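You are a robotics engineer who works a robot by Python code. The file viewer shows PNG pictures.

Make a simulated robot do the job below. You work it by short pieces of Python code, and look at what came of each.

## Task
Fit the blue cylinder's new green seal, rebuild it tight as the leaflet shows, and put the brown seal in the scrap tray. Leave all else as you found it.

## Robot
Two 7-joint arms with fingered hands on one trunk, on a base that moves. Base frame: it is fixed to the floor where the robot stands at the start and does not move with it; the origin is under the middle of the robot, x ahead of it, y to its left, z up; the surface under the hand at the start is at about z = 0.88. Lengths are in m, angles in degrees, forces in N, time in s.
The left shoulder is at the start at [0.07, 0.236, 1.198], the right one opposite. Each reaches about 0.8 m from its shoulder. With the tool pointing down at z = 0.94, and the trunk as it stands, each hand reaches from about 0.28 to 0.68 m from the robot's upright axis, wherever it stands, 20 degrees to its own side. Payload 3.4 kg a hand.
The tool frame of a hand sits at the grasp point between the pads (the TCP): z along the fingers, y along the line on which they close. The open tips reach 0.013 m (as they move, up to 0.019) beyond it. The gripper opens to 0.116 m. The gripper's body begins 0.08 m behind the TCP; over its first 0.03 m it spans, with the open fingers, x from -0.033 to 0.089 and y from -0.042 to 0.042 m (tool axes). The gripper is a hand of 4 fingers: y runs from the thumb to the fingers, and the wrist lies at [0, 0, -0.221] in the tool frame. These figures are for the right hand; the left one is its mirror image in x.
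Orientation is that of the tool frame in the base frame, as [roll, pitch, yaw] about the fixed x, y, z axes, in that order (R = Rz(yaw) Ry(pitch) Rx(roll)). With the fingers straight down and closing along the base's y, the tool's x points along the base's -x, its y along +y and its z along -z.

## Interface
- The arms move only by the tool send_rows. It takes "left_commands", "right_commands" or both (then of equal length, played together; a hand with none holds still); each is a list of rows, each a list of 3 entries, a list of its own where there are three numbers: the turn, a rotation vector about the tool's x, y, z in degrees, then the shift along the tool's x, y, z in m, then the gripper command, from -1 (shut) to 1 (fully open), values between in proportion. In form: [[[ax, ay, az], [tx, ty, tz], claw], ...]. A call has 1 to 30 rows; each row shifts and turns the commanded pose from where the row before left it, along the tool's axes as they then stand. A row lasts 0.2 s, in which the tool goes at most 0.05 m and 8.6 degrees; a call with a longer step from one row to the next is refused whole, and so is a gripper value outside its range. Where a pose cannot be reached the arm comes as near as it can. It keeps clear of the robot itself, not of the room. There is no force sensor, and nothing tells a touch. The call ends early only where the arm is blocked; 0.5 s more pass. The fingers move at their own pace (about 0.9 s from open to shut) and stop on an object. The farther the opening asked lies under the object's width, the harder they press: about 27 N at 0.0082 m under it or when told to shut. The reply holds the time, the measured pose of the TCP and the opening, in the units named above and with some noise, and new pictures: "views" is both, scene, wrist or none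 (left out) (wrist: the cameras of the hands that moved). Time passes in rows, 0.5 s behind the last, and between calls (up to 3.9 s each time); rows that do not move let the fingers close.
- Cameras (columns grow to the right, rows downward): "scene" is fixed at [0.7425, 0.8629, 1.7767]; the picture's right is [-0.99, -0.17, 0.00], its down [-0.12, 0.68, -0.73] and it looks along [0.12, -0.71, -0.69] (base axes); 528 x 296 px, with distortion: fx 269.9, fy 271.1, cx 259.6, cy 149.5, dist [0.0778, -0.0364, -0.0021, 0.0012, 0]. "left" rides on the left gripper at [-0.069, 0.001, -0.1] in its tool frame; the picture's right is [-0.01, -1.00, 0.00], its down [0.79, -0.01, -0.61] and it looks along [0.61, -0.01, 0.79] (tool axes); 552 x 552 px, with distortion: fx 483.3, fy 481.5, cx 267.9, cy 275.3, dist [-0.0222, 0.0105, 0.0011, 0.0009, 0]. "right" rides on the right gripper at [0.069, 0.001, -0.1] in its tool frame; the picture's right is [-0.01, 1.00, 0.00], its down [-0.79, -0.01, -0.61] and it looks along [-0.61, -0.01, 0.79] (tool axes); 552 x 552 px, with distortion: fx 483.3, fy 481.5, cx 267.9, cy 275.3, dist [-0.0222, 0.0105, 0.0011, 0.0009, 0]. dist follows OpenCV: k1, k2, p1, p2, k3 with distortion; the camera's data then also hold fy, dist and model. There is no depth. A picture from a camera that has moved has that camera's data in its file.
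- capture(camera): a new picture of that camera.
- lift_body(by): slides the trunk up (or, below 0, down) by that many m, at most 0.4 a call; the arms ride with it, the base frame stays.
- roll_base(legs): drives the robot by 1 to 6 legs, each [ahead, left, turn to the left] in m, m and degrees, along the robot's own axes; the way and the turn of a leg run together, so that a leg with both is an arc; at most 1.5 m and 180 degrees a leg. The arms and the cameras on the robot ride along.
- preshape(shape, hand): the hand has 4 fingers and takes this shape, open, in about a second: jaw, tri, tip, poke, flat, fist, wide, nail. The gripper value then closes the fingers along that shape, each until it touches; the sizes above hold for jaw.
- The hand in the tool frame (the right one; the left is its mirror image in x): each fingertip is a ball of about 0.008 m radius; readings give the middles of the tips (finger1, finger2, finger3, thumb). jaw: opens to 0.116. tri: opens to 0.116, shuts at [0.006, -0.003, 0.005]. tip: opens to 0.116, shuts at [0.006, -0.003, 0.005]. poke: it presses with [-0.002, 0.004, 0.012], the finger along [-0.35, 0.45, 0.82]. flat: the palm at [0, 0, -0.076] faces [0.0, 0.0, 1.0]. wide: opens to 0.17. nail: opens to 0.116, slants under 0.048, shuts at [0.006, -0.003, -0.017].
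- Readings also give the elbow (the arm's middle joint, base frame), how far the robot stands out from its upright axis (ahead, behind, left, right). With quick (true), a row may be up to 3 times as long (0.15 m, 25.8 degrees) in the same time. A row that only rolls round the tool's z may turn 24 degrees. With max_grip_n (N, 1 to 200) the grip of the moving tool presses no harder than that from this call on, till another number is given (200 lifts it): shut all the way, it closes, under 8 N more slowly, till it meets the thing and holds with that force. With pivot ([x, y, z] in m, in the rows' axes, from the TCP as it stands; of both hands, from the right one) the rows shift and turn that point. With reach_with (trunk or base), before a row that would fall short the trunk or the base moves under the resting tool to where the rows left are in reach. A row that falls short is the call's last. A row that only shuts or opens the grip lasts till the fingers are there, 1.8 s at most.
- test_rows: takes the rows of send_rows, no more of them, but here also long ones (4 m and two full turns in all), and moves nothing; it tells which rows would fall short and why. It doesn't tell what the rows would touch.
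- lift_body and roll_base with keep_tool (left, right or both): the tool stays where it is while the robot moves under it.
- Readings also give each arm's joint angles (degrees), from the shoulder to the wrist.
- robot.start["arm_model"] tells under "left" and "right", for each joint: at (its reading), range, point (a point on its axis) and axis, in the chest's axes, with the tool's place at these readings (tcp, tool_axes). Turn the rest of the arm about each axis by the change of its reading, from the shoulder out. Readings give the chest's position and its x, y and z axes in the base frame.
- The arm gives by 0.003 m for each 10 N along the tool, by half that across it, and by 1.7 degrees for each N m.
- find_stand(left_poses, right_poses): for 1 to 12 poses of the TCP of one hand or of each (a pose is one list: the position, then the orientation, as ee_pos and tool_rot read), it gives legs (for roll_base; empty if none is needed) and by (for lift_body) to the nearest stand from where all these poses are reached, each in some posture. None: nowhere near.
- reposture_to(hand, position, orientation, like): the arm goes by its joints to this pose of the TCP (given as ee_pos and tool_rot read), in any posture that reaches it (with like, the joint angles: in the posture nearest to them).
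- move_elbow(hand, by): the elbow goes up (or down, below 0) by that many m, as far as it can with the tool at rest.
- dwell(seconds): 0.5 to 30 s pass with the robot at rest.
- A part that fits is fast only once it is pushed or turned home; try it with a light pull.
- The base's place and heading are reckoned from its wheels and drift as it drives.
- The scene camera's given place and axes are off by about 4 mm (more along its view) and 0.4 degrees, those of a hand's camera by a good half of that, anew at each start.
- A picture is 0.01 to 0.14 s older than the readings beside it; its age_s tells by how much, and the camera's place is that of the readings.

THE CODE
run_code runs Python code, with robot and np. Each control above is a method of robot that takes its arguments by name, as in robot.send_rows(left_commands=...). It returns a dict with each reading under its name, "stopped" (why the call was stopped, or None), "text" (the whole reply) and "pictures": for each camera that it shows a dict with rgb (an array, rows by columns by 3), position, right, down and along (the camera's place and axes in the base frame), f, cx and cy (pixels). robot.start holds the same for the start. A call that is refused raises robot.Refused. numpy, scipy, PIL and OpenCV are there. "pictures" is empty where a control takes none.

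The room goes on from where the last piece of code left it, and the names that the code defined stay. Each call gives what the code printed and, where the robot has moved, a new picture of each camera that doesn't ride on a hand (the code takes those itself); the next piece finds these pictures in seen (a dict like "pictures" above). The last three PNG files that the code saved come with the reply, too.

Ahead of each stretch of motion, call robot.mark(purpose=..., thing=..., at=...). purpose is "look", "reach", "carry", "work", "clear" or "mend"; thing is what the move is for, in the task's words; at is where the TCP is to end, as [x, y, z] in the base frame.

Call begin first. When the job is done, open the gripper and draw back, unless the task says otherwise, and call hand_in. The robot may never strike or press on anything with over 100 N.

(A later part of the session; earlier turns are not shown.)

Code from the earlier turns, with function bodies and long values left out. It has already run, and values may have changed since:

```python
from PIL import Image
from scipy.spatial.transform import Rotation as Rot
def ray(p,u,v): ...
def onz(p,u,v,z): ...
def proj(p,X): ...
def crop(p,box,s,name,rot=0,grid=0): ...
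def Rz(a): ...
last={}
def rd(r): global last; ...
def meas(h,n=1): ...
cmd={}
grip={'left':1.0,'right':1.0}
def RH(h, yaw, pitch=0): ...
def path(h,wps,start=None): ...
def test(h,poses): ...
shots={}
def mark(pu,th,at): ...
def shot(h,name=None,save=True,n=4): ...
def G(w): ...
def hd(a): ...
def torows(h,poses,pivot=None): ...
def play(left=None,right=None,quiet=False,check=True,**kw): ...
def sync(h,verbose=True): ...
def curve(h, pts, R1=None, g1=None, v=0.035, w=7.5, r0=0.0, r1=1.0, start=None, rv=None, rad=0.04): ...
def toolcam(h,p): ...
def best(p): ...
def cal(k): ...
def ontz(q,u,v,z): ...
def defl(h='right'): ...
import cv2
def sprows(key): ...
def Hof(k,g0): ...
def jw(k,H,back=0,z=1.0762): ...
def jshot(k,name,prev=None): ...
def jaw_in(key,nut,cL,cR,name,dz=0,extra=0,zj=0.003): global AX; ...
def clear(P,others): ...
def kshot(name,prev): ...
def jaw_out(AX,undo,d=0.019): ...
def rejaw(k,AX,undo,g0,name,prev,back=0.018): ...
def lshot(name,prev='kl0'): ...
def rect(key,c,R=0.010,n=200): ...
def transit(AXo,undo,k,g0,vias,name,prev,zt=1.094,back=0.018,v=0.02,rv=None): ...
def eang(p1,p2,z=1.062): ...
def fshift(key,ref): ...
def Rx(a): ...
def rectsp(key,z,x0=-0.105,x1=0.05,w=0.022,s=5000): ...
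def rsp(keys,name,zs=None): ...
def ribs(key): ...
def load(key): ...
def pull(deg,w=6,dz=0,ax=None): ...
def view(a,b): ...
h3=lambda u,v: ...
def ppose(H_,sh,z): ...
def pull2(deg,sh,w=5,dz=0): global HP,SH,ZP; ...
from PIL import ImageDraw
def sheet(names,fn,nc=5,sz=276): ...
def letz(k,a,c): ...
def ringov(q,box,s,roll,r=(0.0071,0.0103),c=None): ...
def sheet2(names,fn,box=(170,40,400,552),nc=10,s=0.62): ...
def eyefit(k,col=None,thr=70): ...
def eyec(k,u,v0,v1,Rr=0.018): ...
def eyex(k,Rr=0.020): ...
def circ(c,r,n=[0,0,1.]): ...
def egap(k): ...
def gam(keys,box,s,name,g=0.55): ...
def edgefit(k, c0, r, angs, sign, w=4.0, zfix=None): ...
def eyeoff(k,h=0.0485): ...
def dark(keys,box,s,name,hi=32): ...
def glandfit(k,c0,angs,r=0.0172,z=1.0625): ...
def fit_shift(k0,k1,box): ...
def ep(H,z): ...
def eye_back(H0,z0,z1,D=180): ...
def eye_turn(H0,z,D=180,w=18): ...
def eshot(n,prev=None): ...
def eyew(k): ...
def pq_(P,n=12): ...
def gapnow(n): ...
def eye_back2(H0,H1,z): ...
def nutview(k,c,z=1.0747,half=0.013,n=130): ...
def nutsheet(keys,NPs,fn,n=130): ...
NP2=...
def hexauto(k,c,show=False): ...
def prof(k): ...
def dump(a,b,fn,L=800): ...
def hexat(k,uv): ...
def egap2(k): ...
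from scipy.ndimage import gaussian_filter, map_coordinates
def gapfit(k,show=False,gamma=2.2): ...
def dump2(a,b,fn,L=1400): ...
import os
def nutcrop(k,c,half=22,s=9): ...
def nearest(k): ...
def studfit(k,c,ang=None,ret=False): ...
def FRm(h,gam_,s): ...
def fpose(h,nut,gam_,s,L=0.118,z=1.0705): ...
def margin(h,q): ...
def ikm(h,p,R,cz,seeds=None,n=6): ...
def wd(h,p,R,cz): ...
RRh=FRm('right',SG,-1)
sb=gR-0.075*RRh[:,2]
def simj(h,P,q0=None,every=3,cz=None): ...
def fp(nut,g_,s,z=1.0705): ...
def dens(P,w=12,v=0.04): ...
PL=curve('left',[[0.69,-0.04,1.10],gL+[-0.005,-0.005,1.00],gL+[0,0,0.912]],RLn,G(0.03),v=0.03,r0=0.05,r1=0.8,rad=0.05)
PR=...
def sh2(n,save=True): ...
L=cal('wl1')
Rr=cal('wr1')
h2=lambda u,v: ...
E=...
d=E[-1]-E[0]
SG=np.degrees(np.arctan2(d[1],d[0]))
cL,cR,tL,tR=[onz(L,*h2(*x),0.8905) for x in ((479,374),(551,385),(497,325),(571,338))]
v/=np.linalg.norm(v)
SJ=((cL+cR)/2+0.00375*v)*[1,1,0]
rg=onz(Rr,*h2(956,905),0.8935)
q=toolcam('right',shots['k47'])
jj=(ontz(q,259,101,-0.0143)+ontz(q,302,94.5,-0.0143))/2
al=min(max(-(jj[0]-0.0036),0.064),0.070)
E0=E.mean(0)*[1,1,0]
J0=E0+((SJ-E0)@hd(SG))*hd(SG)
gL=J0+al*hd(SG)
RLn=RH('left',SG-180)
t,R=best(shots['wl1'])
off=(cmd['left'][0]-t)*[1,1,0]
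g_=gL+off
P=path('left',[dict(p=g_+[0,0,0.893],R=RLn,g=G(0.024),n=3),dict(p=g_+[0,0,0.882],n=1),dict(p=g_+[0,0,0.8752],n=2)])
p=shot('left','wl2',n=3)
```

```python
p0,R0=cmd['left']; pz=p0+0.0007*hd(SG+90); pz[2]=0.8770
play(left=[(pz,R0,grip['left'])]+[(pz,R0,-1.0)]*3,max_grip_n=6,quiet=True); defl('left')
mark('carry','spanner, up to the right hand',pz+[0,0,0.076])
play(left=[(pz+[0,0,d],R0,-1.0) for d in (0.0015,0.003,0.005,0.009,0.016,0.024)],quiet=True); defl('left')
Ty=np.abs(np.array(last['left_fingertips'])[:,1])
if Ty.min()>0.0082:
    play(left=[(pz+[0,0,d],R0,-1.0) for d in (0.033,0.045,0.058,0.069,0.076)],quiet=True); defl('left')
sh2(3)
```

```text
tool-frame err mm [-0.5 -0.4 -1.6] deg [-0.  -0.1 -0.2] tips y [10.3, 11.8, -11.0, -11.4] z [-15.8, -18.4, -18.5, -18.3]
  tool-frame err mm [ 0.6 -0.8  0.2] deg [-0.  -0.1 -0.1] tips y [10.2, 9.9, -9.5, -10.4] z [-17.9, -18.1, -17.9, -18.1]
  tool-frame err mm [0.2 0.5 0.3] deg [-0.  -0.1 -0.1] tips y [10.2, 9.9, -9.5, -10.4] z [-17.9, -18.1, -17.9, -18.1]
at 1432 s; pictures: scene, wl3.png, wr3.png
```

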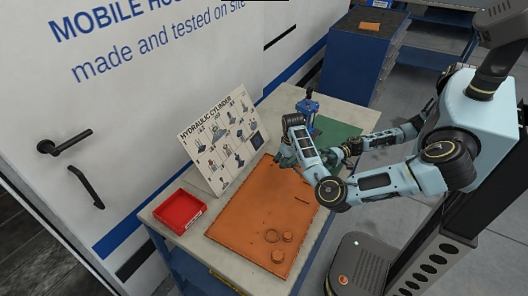

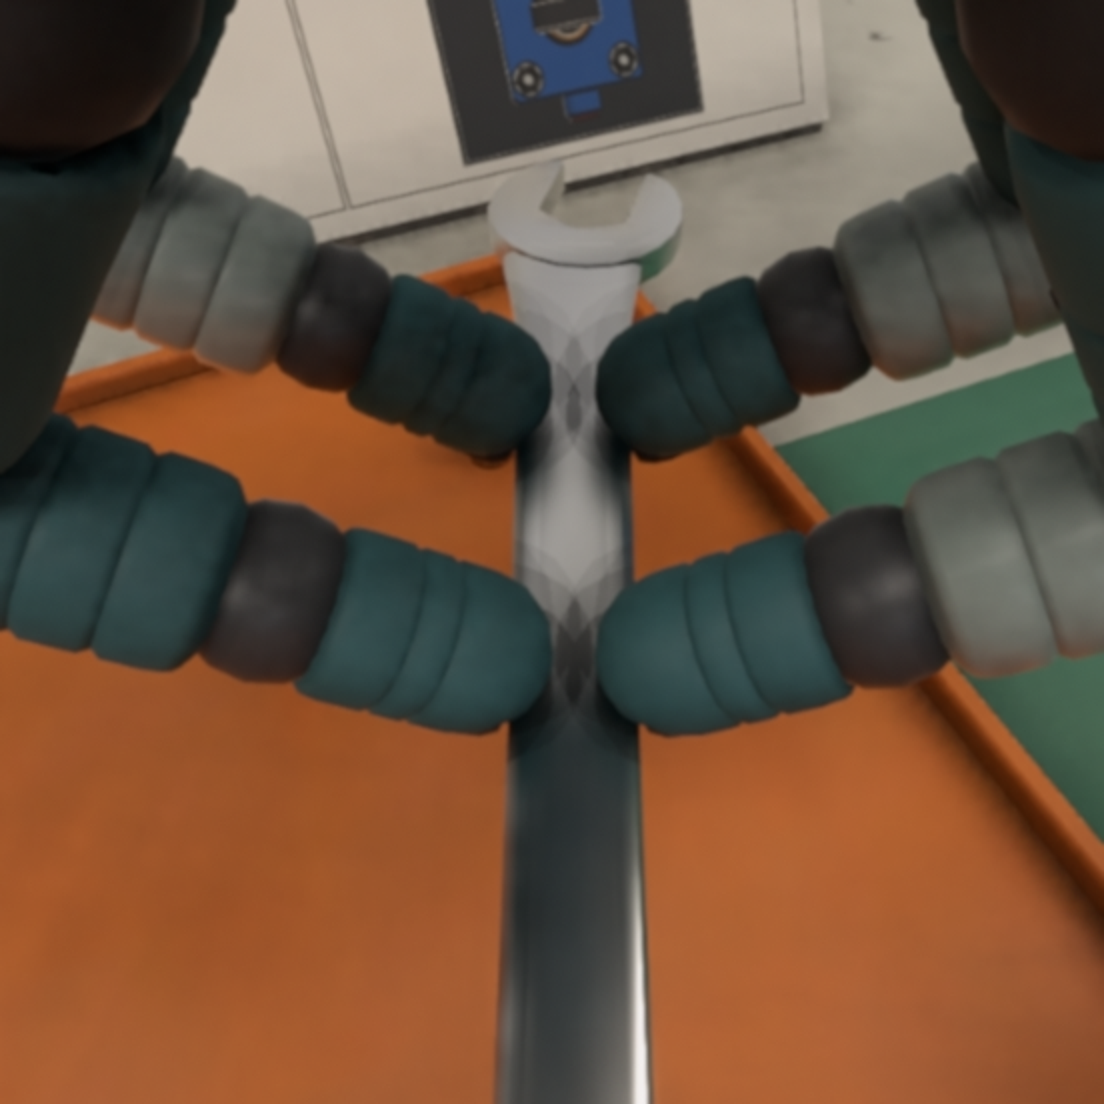

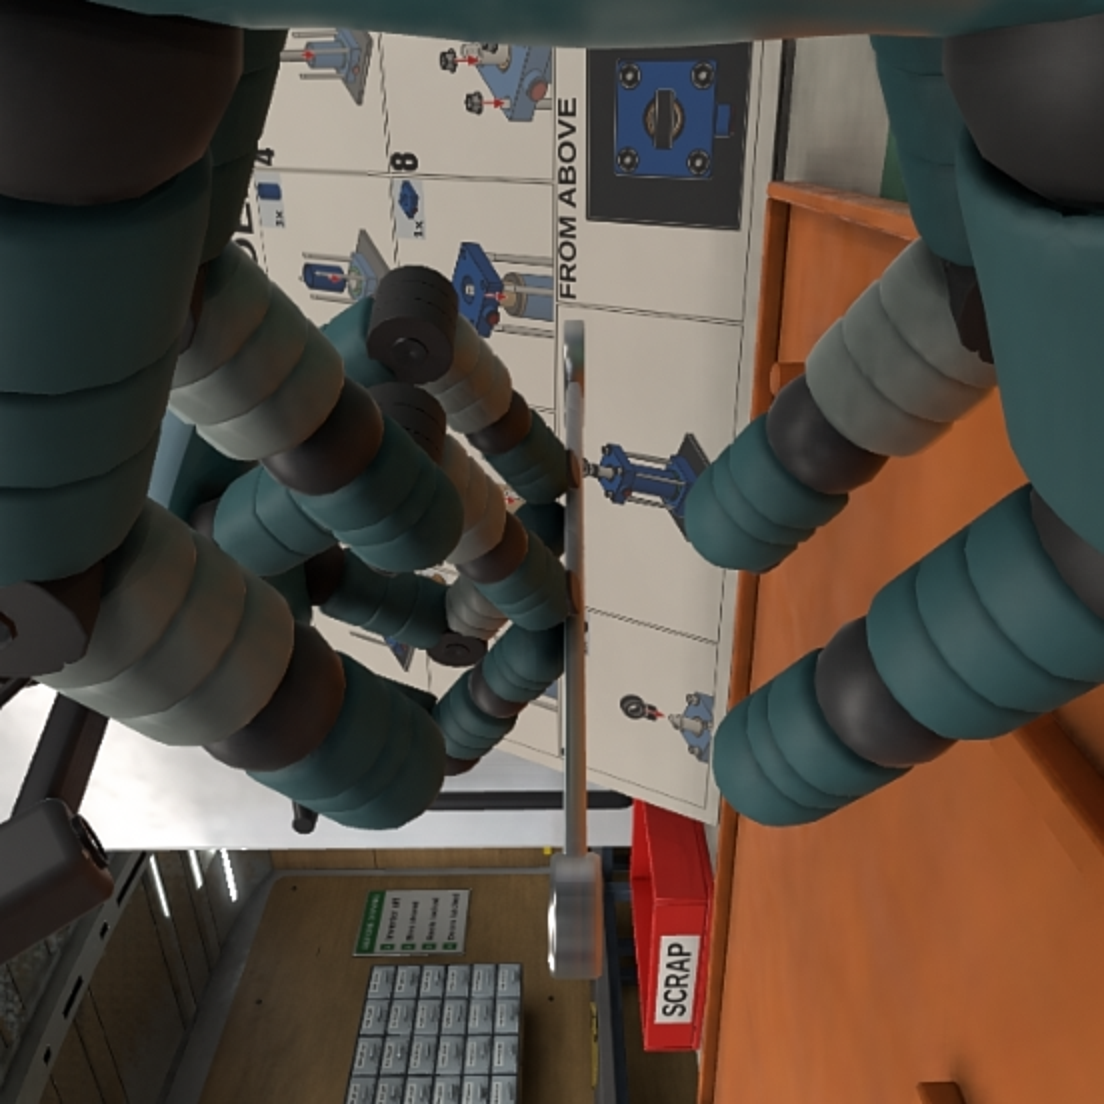

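```python
L=cal('wl3'); Rr=cal('wr3'); tl,Rl=best(shots['wl3']); tr_,Rr_=best(shots['wr3'])
zs=tr_[2]+0.0000
E=np.array([(onz(L,*h2(a,v),zs+0.0012)+onz(L,*h2(b,v),zs+0.0012))/2 for a,b,v in ((516,632,500),(508,640,780),(503,645,950),(498,651,1100))]); d=E[-1]-E[0]; SG=np.degrees(np.arctan2(d[1],d[0])); print(SG,E.round(4))
def rayline(q,u,v,P0,a):
    o,d=ray(q,u,v); n=hd(a+90); return o+d*((P0-o)@n)/(d@n)
E0=E.mean(0)
rg=rayline(Rr,*h2(576,914),E0,SG); ja=rayline(Rr,*h2(574,354),E0,SG); print('ring',rg.round(4),'jaw head',ja.round(4),np.linalg.norm(rg-ja))
o,d0=ray(Rr,*h2(576,852.5)); _,d1=ray(Rr,*h2(576,977)); print('ring radius',np.linalg.norm(rg-o)*np.sin(np.arccos(d0@d1)/2),'thick',np.linalg.norm(rayline(Rr,*h2(549,914),E0,SG)-rayline(Rr,*h2(603,914),E0,SG)))
print('ring in left tool',(Rl.T@(rg-tl)).round(4),'in right tool',(Rr_.T@(rg-tr_)).round(4))
RRh=FRm('right',SG,-1); offR=cmd['right'][0]-tr_; print(offR)
gR=rg-RRh@[0.019,0,0.004]+offR
mark('reach','spanner, by its ring end',gR)
P=path('right',[dict(p=gR-0.02*RRh[:,2],R=RRh,g=G(0.026),v=0.02),dict(p=gR,n=3)])
play(right=P); sync('right',False); sh2(4)
```

```text
135.39332468651935 [[0.7593 0.0924 0.9657]
 [0.7341 0.1173 0.9657]
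 [0.7229 0.1283 0.9657]
 [0.7147 0.1364 0.9657]]
ring [0.6957 0.1551 0.9643] jaw head [0.8086 0.0437 0.9622] 0.15859088584481806
ring radius 0.010551799973548683 thick 0.009694551924698555
ring in left tool [-0.0841  0.0005 -0.0115] in right tool [ 0.0144 -0.0003  0.0778]
[1.35681925e-04 5.73734188e-04 6.20771933e-05]
right pos [0.7071 0.1406 0.9646] err mm [0.5 1.1 0.2] deg [-0.1 -0.1  0.2] w 0.027 q [12.6, 7.5, -48.8, 81.0, -59.6, 21.2, 72.6] t 1433.4
at 1433 s; pictures: scene, wl4.png, wr4.png
```

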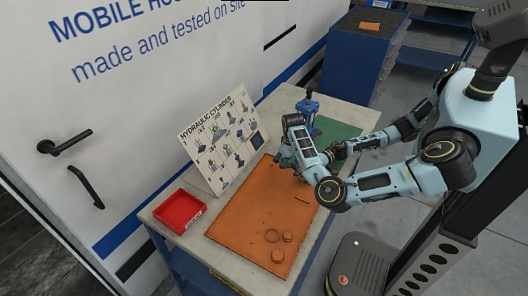

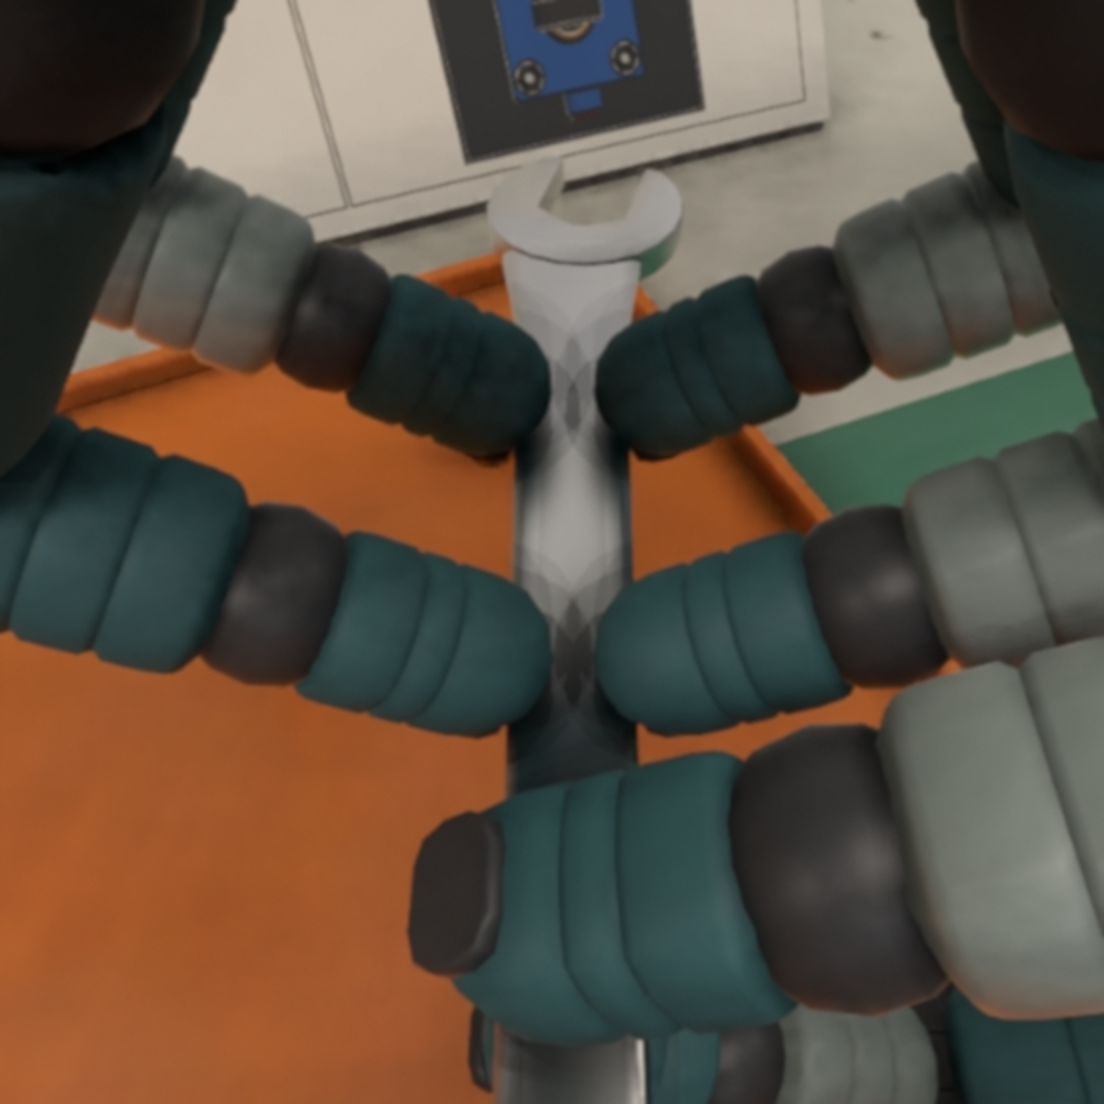

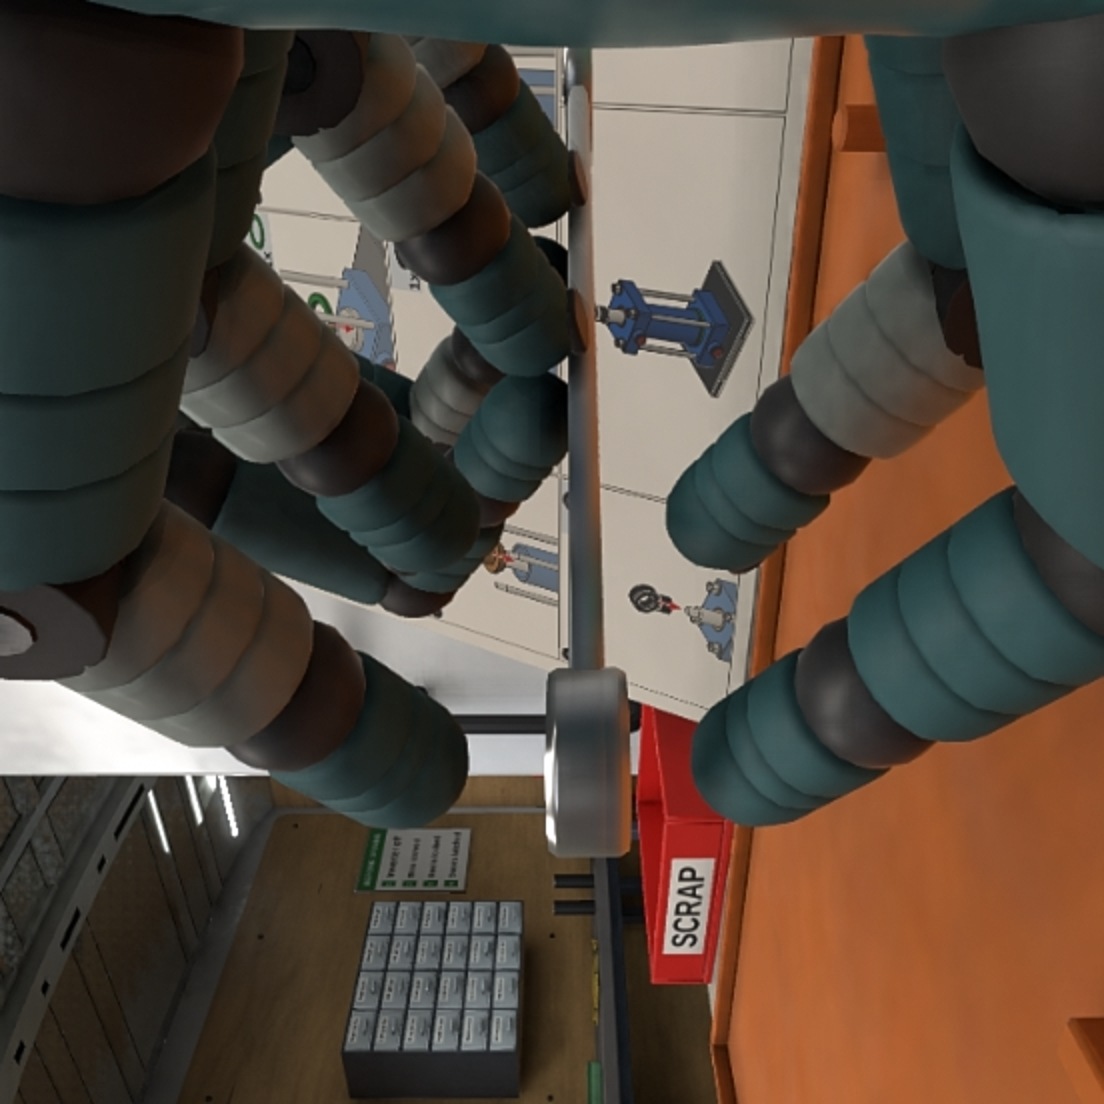

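```python
p0,R0=cmd['right']; p1=p0+[0,0,-0.0007]-0.0008*R0[:,2]
play(right=[(p1,R0,G(0.016)),(p1,R0,G(0.008)),(p1,R0,-1.0)],max_grip_n=15,quiet=True); defl(); defl('left')
p=shot('right','wr5',n=2); p['aim']=cmd['right']; p=shot('left','wl5',n=2); p['aim']=cmd['left']
```

```text
tool-frame err mm [-0.1 -0.3  0.3] deg [ 0.1 -0.1 -0.4] tips y [6.5, 7.2, -7.4, -6.6] z [0.7, 1.5, 2.3, 2.2]
  tool-frame err mm [0.  0.4 0.5] deg [-0.1 -0.3 -0.3] tips y [10.2, 9.9, -10.4, -9.6] z [-17.9, -18.1, -18.2, -18.1]
at 1435 s; pictures: scene, wr5.png, wl5.png
```

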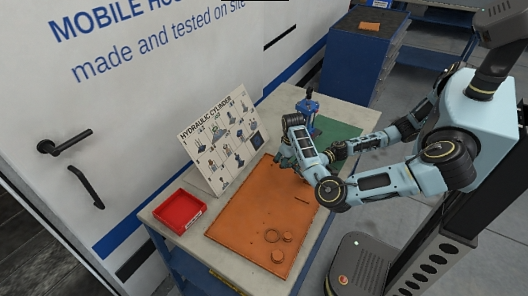

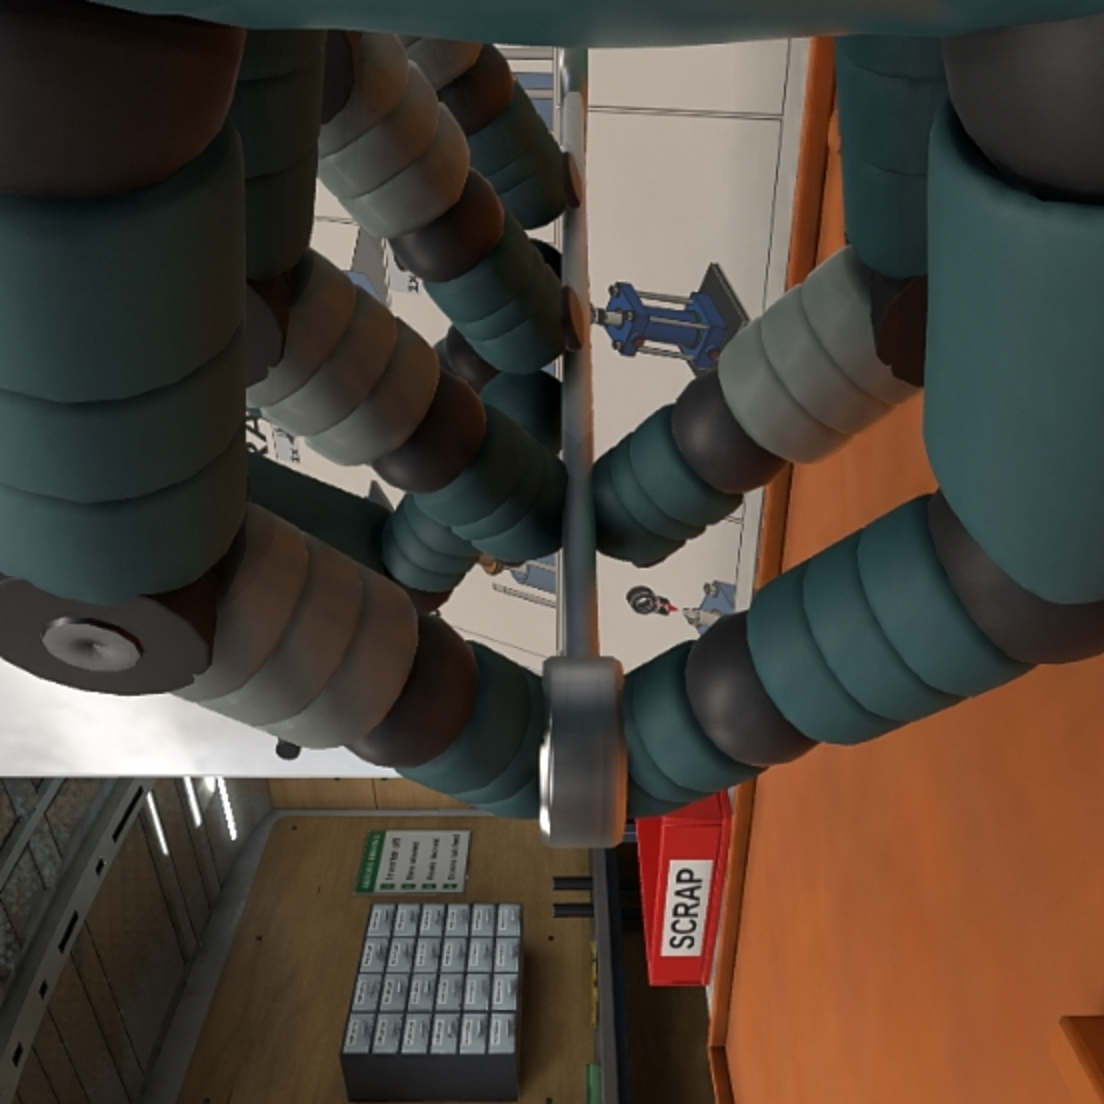

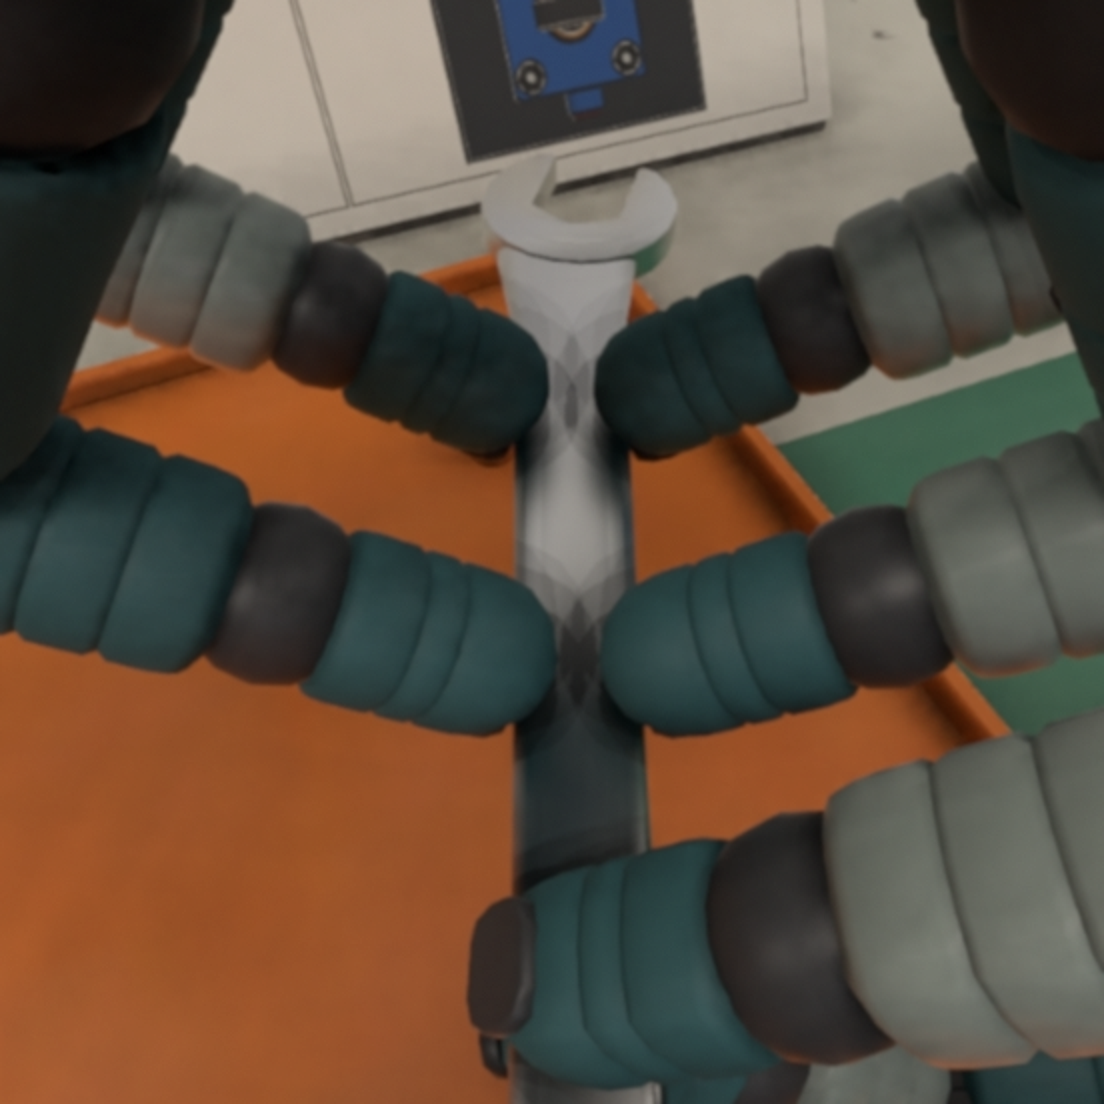

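```python
def VL(az,cam):   # left hand, camera straight down at cam, fingers pointing to az
    R=RH('left',az+180,-37.7); return np.array(cam)-R@np.array([-0.069,0.001,-0.1]),R
pv,Rv=VL(-58,[0.7055,-0.1945,1.28]); print(pv,Rv[:,2].round(2))
JT=np.array([-0.135,0,0.002])
def spose(jaw,g_,s=-1): R=FRm('right',g_,s); return np.array(jaw)-R@JT,R
l0,RL0=cmd['left']; r0,RR0=cmd['right']
PL0=[(l0,RL0,G(0.014)),(l0,RL0,G(0.028))]+[(l0+[0,0,0.012],RL0,G(0.034))]
# roll direction: J7 107 -> lower
best_=None
for sgn in (1,-1):
    pts=[l0+[0,0,0.10],np.array([0.735,0.0,1.17]),pv+[-0.005,0.03,0.025],pv]
    Q=curve('left',pts,RL0,1.0,v=0.02,start=PL0[-1],rad=0.05); n=len(Q)
    y0=SG-180; y1=122 if sgn>0 else 122-360
    PL=[]
    for i,(p,R,g) in enumerate(Q):
        f=np.clip((i-2)/(n-3),0,1); t_=np.clip((i-2)/(n-3),0,1)
        Rt=Rot.from_rotvec(np.radians(37.7*t_)*hd(-58-90)).as_matrix()
        PL.append((p,Rt@RH('left',y0+(y1-y0)*f),g))
    print(sgn,n,np.degrees(np.linalg.norm(Rot.from_matrix(PL[-1][1].T@Rv).as_rotvec())),max(np.linalg.norm(r[0]) for r in torows('left',PL0+PL)))
    test('left',PL0+PL); simj('left',PL,every=5)
    if sgn==1: PLp=PL
    else: PLm=PL
```

```text
[ 0.70812731 -0.20059166  1.15868228] [ 0.32 -0.52 -0.79]
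1 25 7.954302903987335e-15 7.764217092672556
left hand would fall short: row 14, 15, 16, 17, 18, 19, 20, 21, 22, 23, 24, 25, 26, 27, 28 (row 14: joint 6, 7 at its end (1 is at the shoulder); short by 0.013 m and 5.0 degrees; another posture of the arm reaches the last pose; with reach_with the robot looks for a place from which the rows are in reach)
left fingertips at the last pose, as now bent (base frame): [[0.719, -0.199, 1.185], [0.703, -0.173, 1.162], [0.685, -0.184, 1.162], [0.703, -0.208, 1.184]]
0 [0.756 0.096 0.971] [52, 26, -53, 85, -126, 102, 111] elbow [0.61 0.36 1.14] wrist [0.76 0.1  1.19] 0.0 0.0
5 [0.753 0.085 1.059] [54, 23, -43, 93, -127, 113, 135] elbow [0.62 0.35 1.15] wrist [0.74 0.1  1.28] 0.0 0.0
10 [0.741 0.028 1.135] [58, 14, -36, 92, -131, 113, 170] elbow [0.62 0.3  1.16] wrist [0.73 0.08 1.34] 14.2 5.2
15 [ 0.725 -0.055  1.174] [49, -17, -7, 88, -162, 113, 170] elbow [0.55 0.19 1.14] wrist [0.74 0.07 1.34] 35.8 24.0
20 [ 0.708 -0.15   1.181] [41, -21, 0, 81, -154, 90, 170] elbow [0.52 0.19 1.12] wrist [0.76 0.07 1.26] 93.1 51.9
24 [ 0.708 -0.201  1.159] [58, -21, -36, 70, 16, -89, 102] elbow [0.55 0.16 1.18] wrist [ 0.64 -0.09  1.33] 0.0 0.0
-1 25 2.1615729963836567e-14 8.955754289753916
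every row is in reach
left fingertips at the last pose, as now bent (base frame): [[0.719, -0.199, 1.185], [0.703, -0.173, 1.162], [0.686, -0.184, 1.162], [0.703, -0.208, 1.184]]
0 [0.756 0.096 0.971] [52, 26, -53, 85, -126, 102, 111] elbow [0.61 0.36 1.14] wrist [0.76 0.1  1.19] 0.0 0.0
5 [0.753 0.085 1.059] [59, 28, -51, 93, -119, 108, 90] elbow [0.63 0.36 1.18] wrist [0.74 0.1  1.28] 0.0 0.0
10 [0.741 0.028 1.135] [70, 23, -53, 94, -115, 106, 53] elbow [0.64 0.34 1.21] wrist [0.71 0.07 1.35] 0.0 0.0
15 [ 0.725 -0.055  1.174] [81, 15, -63, 88, -112, 95, 17] elbow [0.65 0.29 1.26] wrist [0.68 0.02 1.38] 0.0 0.0
20 [ 0.708 -0.15   1.181] [92, 5, -78, 77, -108, 77, -20] elbow [0.63 0.24 1.3 ] wrist [ 0.65 -0.05  1.37] 0.0 0.0
24 [ 0.708 -0.201  1.159] [93, -1, -86, 70, -111, 64, -51] elbow [0.62 0.22 1.31] wrist [ 0.64 -0.09  1.33] 0.0 0.0
at 1435 s; pictures: scene
```

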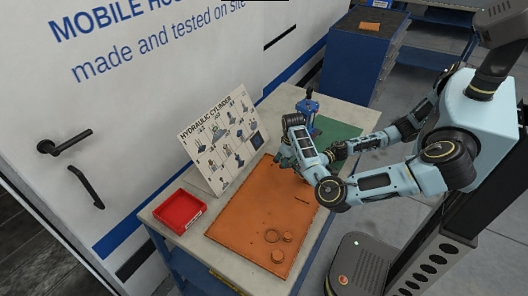

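```python
Q=curve('left',pts,RL0,1.0,v=0.0185,start=PL0[-1],rad=0.05); n=len(Q); PL=[]
for i,(p,R,g) in enumerate(Q):
    f=np.clip((i-2)/(n-3),0,1); Rt=Rot.from_rotvec(np.radians(37.7*f)*hd(-148)).as_matrix()
    PL.append((p,Rt@RH('left',y0+(122-360-y0)*f),G(0.034)+(1-G(0.034))*np.clip((i-2)/(0.5*n),0,1)))
print(n,max(np.linalg.norm(r[0]) for r in torows('left',PL0+PL)))
mark('clear','spanner',PL0[-1][0])
play(left=PL0+PL[:3],quiet=True); defl()
p=shot('right','wr6',n=2,save=False); p['aim']=cmd['right']
ok=abs(np.array(last['right_fingertips'])[:,1]).min()>0.005; print(ok)
ps_,Rs_=spose(NP2['FL']+0.036*hd(89)+[0,0,1.077],104)
PR=[(r0,RR0,-1.0)]*8+curve('right',[r0+[0.003,-0.03,0.075],ps_+[0,0.03,0.003],ps_],Rs_,v=0.018,rad=0.04)
print(len(PR),len(PL[3:]))
mark('carry','spanner to the far-left nut',ps_)
play(left=PL[3:],right=PR,max_grip_n=200); sync('left'); sync('right'); sh2(7); defl()
```

```text
26 8.566399856685294
  tool-frame err mm [ 0.  -0.3  0.2] deg [ 0.1  0.1 -0.2] tips y [6.0, 7.2, -7.4, -6.2] z [2.2, 1.5, 2.3, 2.5]
True
22 23
left pos [ 0.7094 -0.1999  1.1601] err mm [1.3 0.7 1.4] deg [ 0.1  0.1 -0. ] w 0.1159 q [87.5, -1.0, -77.6, 71.7, -118.2, 69.9, -53.6] t 1443.7
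right pos [ 0.7113 -0.0204  1.0774] err mm [-0.5  0.1  0.4] deg [ 0.1 -0.1  0.2] w 0.0086 q [28.9, 37.5, -66.5, 115.7, -46.1, -32.0, 86.5] t 1443.7
sync left drift [0.2 0.  0.2] [ 0.   -0.01 -0.04] meas-aim [1.1 0.7 1.2]
sync right drift [-0.3 -0.1  0.2] [-0.    0.   -0.03] meas-aim [-0.3  0.2  0.2]
  tool-frame err mm [ 0.3  0.2 -0.2] deg [-0.1  0.2  0.1] tips y [3.9, 6.1, -6.2, -5.6] z [0.9, 2.0, 2.5, 1.0]
at 1444 s; pictures: scene, wl7.png, wr7.png
```

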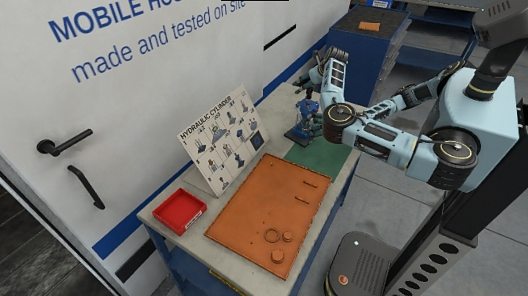

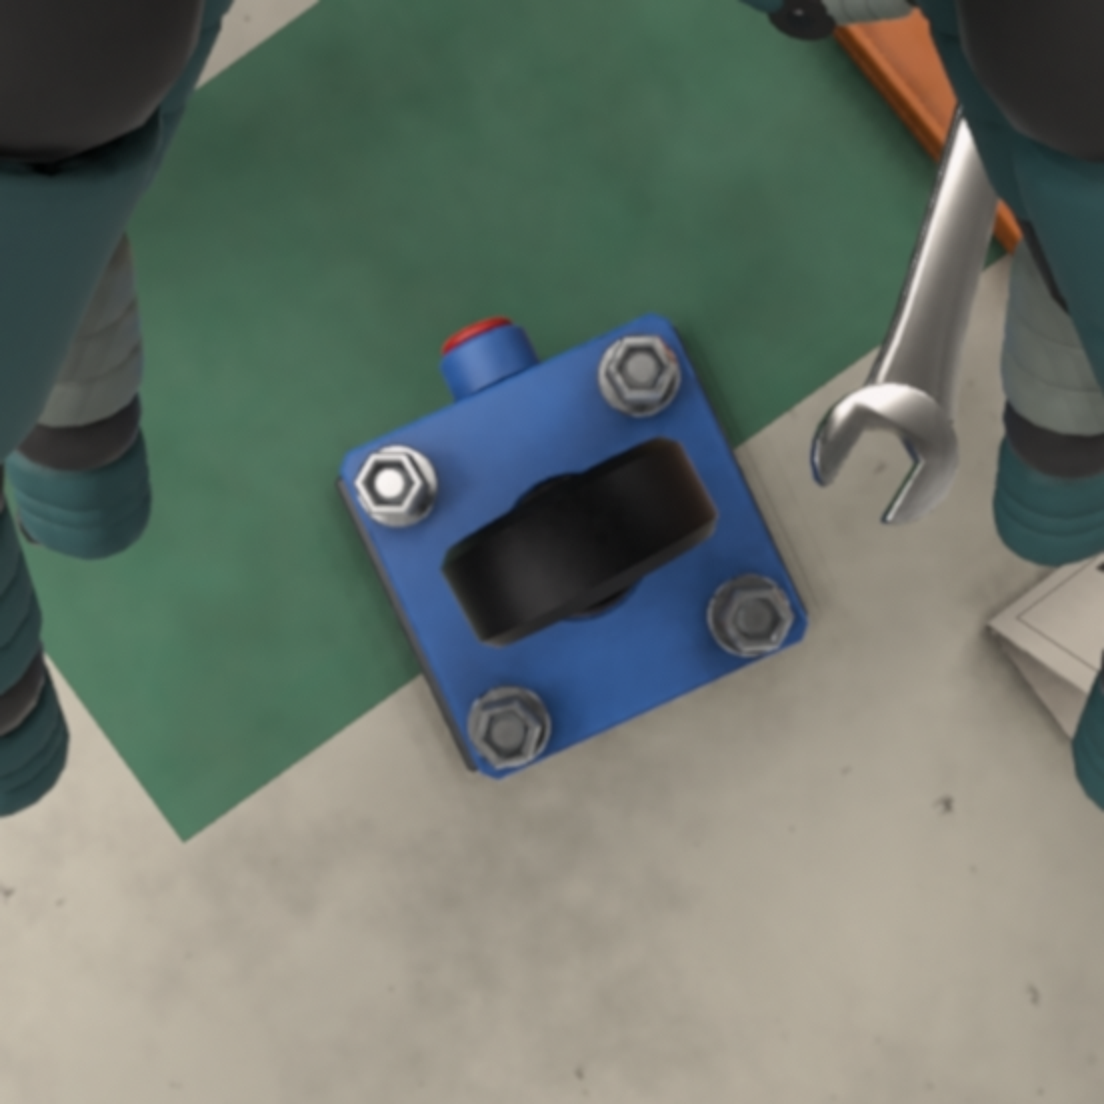

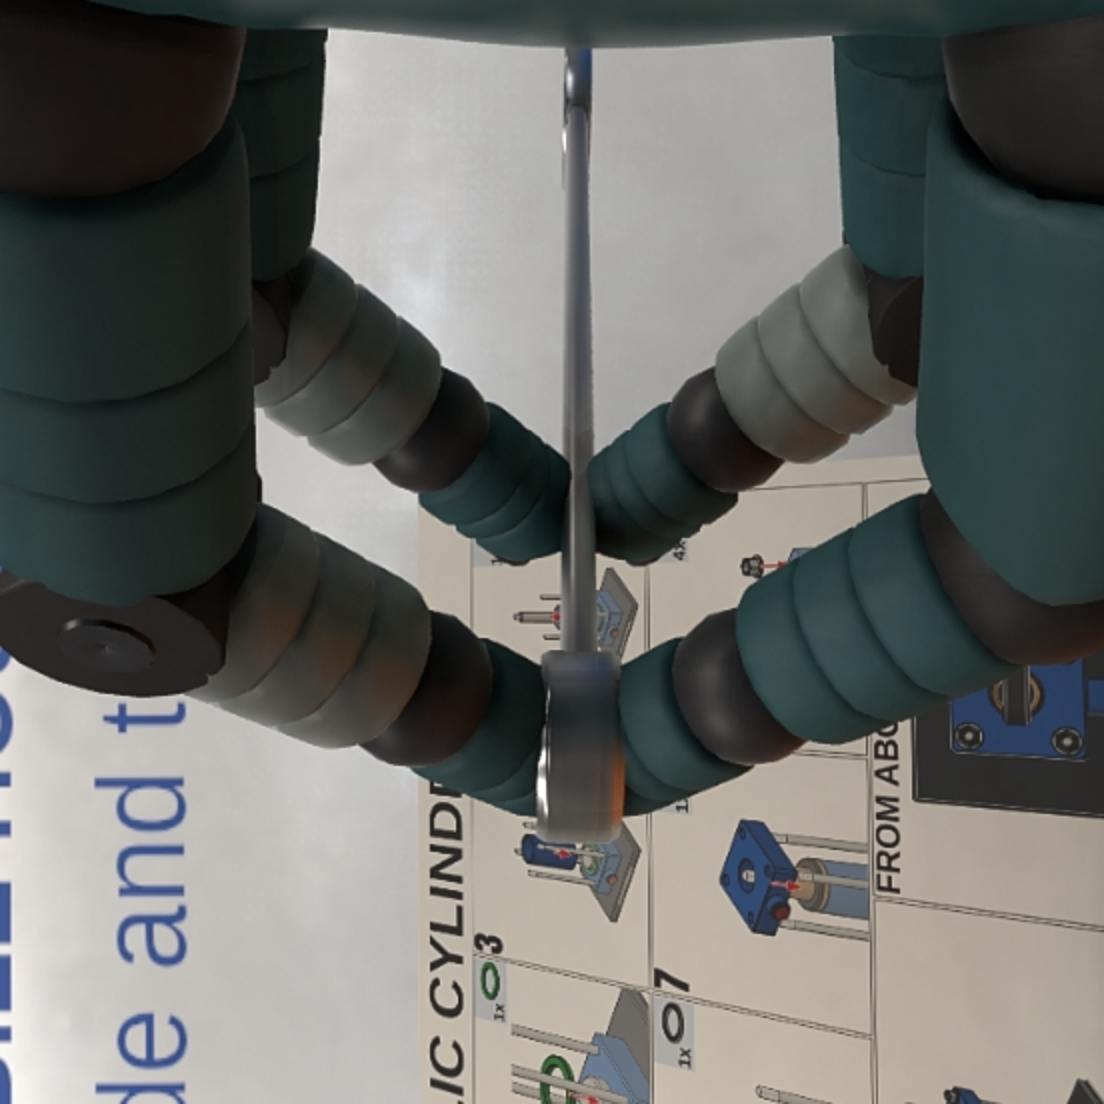

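```python
def top(k,c,half=0.025,n=500,z=1.0747,g=0.75):
    q=cal(k); s=np.linspace(-half,half,n); X,Y=np.meshgrid(s,-s); P=np.c_[c[0]+X.ravel(),c[1]+Y.ravel(),np.full(n*n,z)]
    uv=proj(q,P).astype(np.float32).reshape(n,n,2); im=cv2.remap(shots[k]['rgb'],uv[...,0],uv[...,1],cv2.INTER_CUBIC)
    return (255*(im/255.)**g).astype(np.uint8)
def topimg(k,c,half=0.025,n=500,z=1.0747,lines=(),step=0.005):
    im=Image.fromarray(top(k,c,half,n,z)); d=ImageDraw.Draw(im); f=lambda X:((X[0]-c[0]+half)/(2*half)*(n-1),(half-(X[1]-c[1]))/(2*half)*(n-1))
    for x in np.arange(np.ceil((c[0]-half)/step)*step,c[0]+half,step): u=f((x,0))[0]; d.line([(u,0),(u,6)],fill='yellow'); d.text((u+1,6),'%d'%round(x*1000),fill='yellow')
    for y in np.arange(np.ceil((c[1]-half)/step)*step,c[1]+half,step): v=f((0,y))[1]; d.line([(0,v),(6,v)],fill='yellow'); d.text((8,v-5),'%d'%round(y*1000),fill='yellow')
    for pts,col in lines: d.line([f(X) for X in pts],fill=col)
    return im
def hexpts(c,a,r=0.0075): return [c+r*hd(a+60*i) for i in range(7)]
def nutfit(k,c0,rmax=0.0072):
    # centre from six-fold symmetry of the gradient, angle from its sixth harmonic
    n=120; half=0.012; s=np.linspace(-half,half,n); X,Y=np.meshgrid(s,-s); c=np.array(c0,float)
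    for it in range(3):
        g=gaussian_filter(np.sqrt(top(k,c,half,n,g=1).astype(float).mean(2)),1.2); gy,gx=np.gradient(g); gy=-gy; m=np.hypot(gx,gy)
        rr=np.hypot(X,Y); w=np.sqrt(m)*(rr<0.0058)*(rr>0.002); nx,ny=gx/(m+1e-9),gy/(m+1e-9)
        Amat=np.array([[(w*ny*ny).sum(),-(w*nx*ny).sum()],[-(w*nx*ny).sum(),(w*nx*nx).sum()]]); b=np.array([(w*ny*(ny*X-nx*Y)).sum(),(w*nx*(nx*Y-ny*X)).sum()])
        c[:2]+=np.linalg.solve(Amat,b)
    w=(rr>0.0036)&(rr<rmax); zz=(np.sqrt(m)*np.exp(6j*np.arctan2(gy,gx)))[w].sum()/np.sqrt(m)[w].sum()
    return c,(np.degrees(np.angle(zz))/6-30)%60,abs(zz)
p=shot('left','wl7',n=10,save=False); p['aim']=cmd['left']
L=cal('wl7'); NP3={}; V3={}
for nm,uv in dict(NR=(388,483),NL=(641,370),FL=(754,617),FR=(507,731)).items():
    c,a,s_=nutfit('wl7',onz(L,*h2(*uv),1.0747)*[1,1,0]); NP3[nm]=c; V3[nm]=a; print(nm,c.round(4),round(a,1),round(s_,2))
print('sides',[round(np.linalg.norm(NP3[a]-NP3[b])*1000,1) for a,b in (('NL','NR'),('NR','FR'),('FR','FL'),('FL','NL'))],'yaw',np.degrees(np.arctan2(*(NP3['FL']-NP3['NR'])[1::-1]))-45,np.degrees(np.arctan2(*(NP3['NL']-NP3['FR'])[1::-1]))-135)
W=Image.new('RGB',(1600,400))
for i,nm in enumerate(NP3): W.paste(topimg('wl7',NP3[nm],0.012,400,lines=[(hexpts(NP3[nm],V3[nm]),'red')]),(400*i,0))
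W.save('a.png')
tr_,Rr_=best(shots['wr7']); q=toolcam('right',shots['wr7'])
for nm,uv,zt in (('jaw',(577,75),0.0),('ring',(580,745),0.0015)): print(nm,ontz(q,*h2(*uv),zt).round(4))
print(Rr_.round(3),tr_)
topimg('wl7',NP3['FL']+[0,0.04,0],0.025,1000,z=1.0795).save('b.png')
```

```text
NR [ 0.665  -0.2043  0.    ] 32.6 0.58
NL [ 0.6972 -0.155   0.    ] 33.8 0.37
FL [ 0.7463 -0.187   0.    ] 35.5 0.33
FR [ 0.7148 -0.2359  0.    ] 46.4 0.4
sides [np.float64(58.9), np.float64(59.0), np.float64(58.2), np.float64(58.5)] yaw -32.9614910950113 -32.77206985023271
jaw [-0.132  -0.0019  0.    ]
ring [ 0.0176 -0.      0.0015]
[[-0.243 -0.     0.97 ]
 [ 0.97  -0.001  0.243]
 [ 0.001  1.     0.   ]] [ 0.71130774 -0.0204004   1.07694487]
at 1444 s; pictures: a.png, b.png
```

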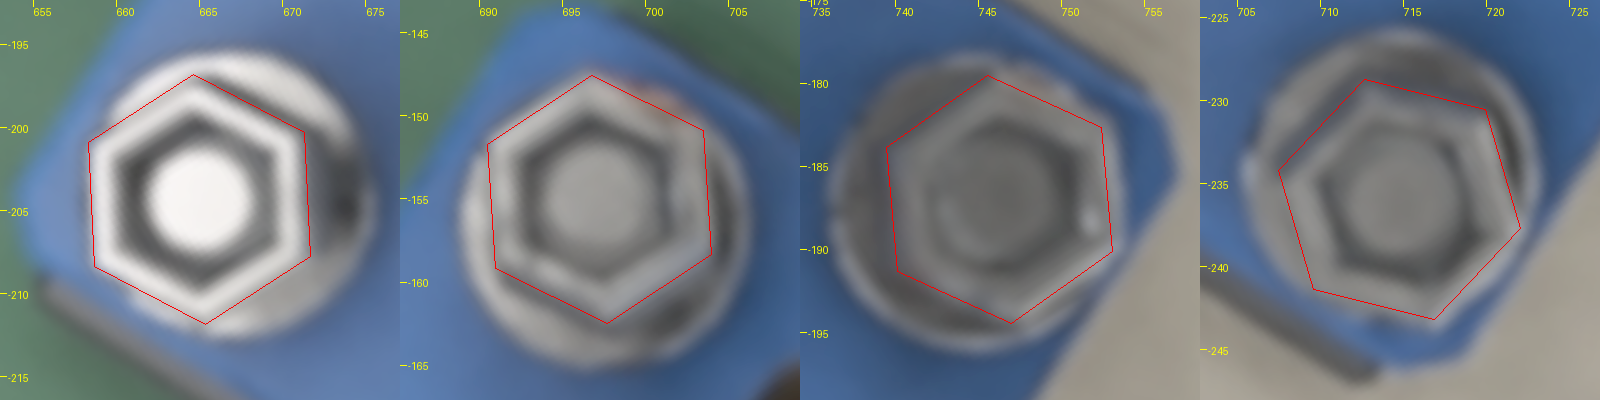

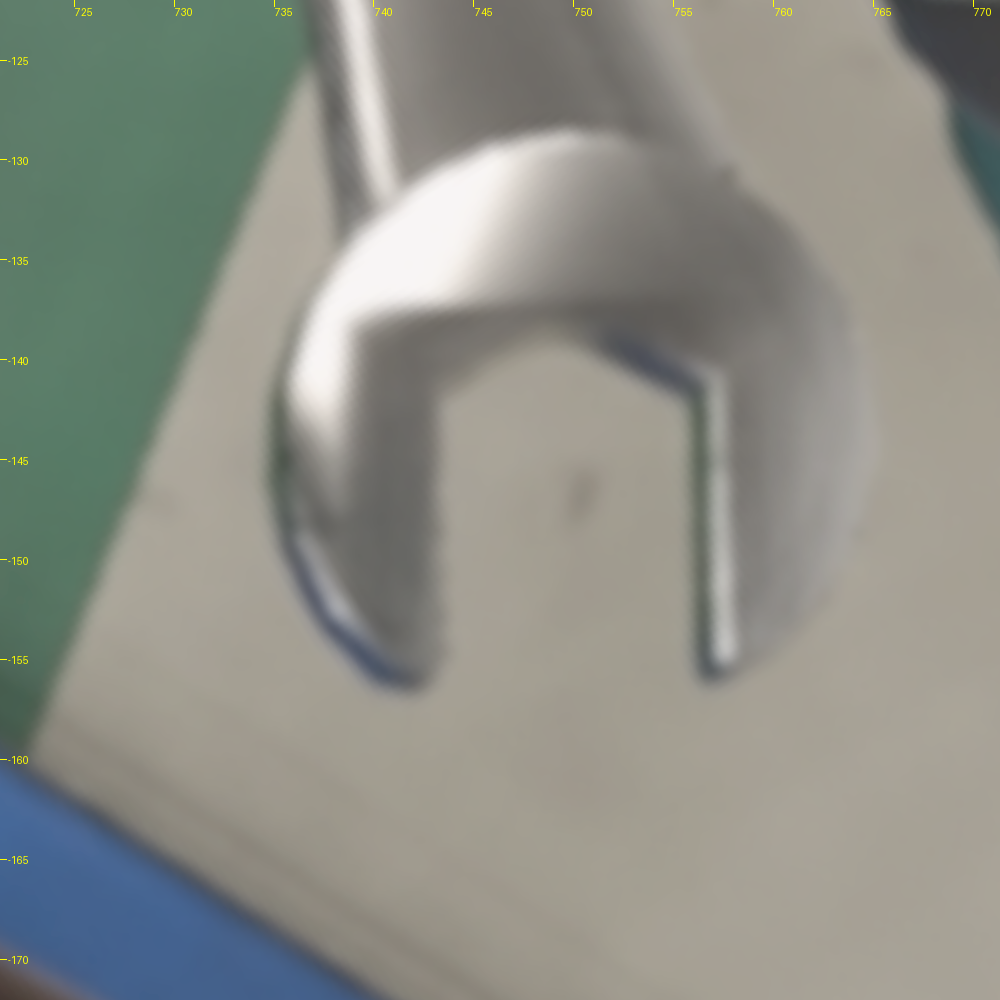

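```python
r0,RR0=cmd['right']
JT=RR0.T@(np.array([0.7504,-0.1447,r0[2]-0.0019])-r0); JOFF=-13.3; ZM=1.0715; print(JT)
def gam_for(nm,g0,s=-1): v=V3[nm]-JOFF*(-s); return g0+((v-g0+30)%60-30)
def bdir(g_,s=-1): return hd(g_+JOFF*(-s))
def jpose(jaw,g_,s=-1,z=None): R=FRm('right',g_,s); return (np.r_[jaw[:2],ZM if z is None else z]-R@JT,R,-1.0)
def jawnow(): return cmd['right'][0]+cmd['right'][1]@JT
def jawlines(c,bd):
    n=Rz(90)@bd; return [([c+0.0068*n-0.0105*bd,c+0.0068*n+0.0039*bd,c+0.0075*bd,c-0.0068*n+0.0039*bd,c-0.0068*n-0.0105*bd],'cyan')]
WN=[8]
def look(nm,g_,s=-1,half=0.024,ctr=None):
    k=WN[0]; WN[0]+=1
    p=shot('left','wl%d'%k,n=6,save=False); p['aim']=cmd['left']; p=shot('right','wr%d'%k,n=2,save=False); p['aim']=cmd['right']
    c,a,s_=nutfit('wl%d'%k,NP3[nm],rmax=0.0058); j=jawnow()
    im=topimg('wl%d'%k,(0.5*(NP3[nm]+j) if ctr is None else ctr),half,800,lines=[(hexpts(c,a),'red')]+jawlines(j,bdir(g_,s)))
    crop(shots['wr%d'%k],(245,15,335,115),8,'t.png',grid=10); t=Image.open('t.png'); W=Image.new('RGB',(800+t.width,800)); W.paste(im,(0,0)); W.paste(t,(800,0)); os.remove('t.png'); W.save('a.png')
    e=cmd['right'][1].T@(meas('right')[0]-cmd['right'][0])*1000; r=Rot.from_matrix(cmd['right'][1].T@meas('right')[1]).as_rotvec(degrees=True)
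    print(k,nm,'gam %.1f'%g_,'nut',c[:2].round(4),'ang %.1f (%.2f)'%(a,s_),'jaw cmd',j.round(4),'arm',e.round(1),r.round(1),'tips z',[round(t[2]*1000,1) for t in last['right_fingertips']])
    return c,a
GA=gam_for('FL',105); print(GA)
tgt=jpose(NP3['FL']+0.0205*bdir(GA),GA)
mark('reach','far-left nut, with the spanner',jpose(NP3['FL'],GA)[0])
play(right=path('right',[dict(p=tgt[0],R=tgt[1],n=4)]),quiet=True); look('FL',GA)
```

```text
[-0.12979475 -0.0019      0.00770816]
108.75010630193546
8 FL gam 108.8 nut [ 0.7463 -0.1868] ang 34.0 (0.25) jaw cmd [ 0.7443 -0.1666  1.0715] arm [ 1.   0.6 -0.6] [0.1 0.2 0.2] tips z [0.9, 2.0, 2.5, 1.0]
at 1445 s; pictures: scene, a.png
```

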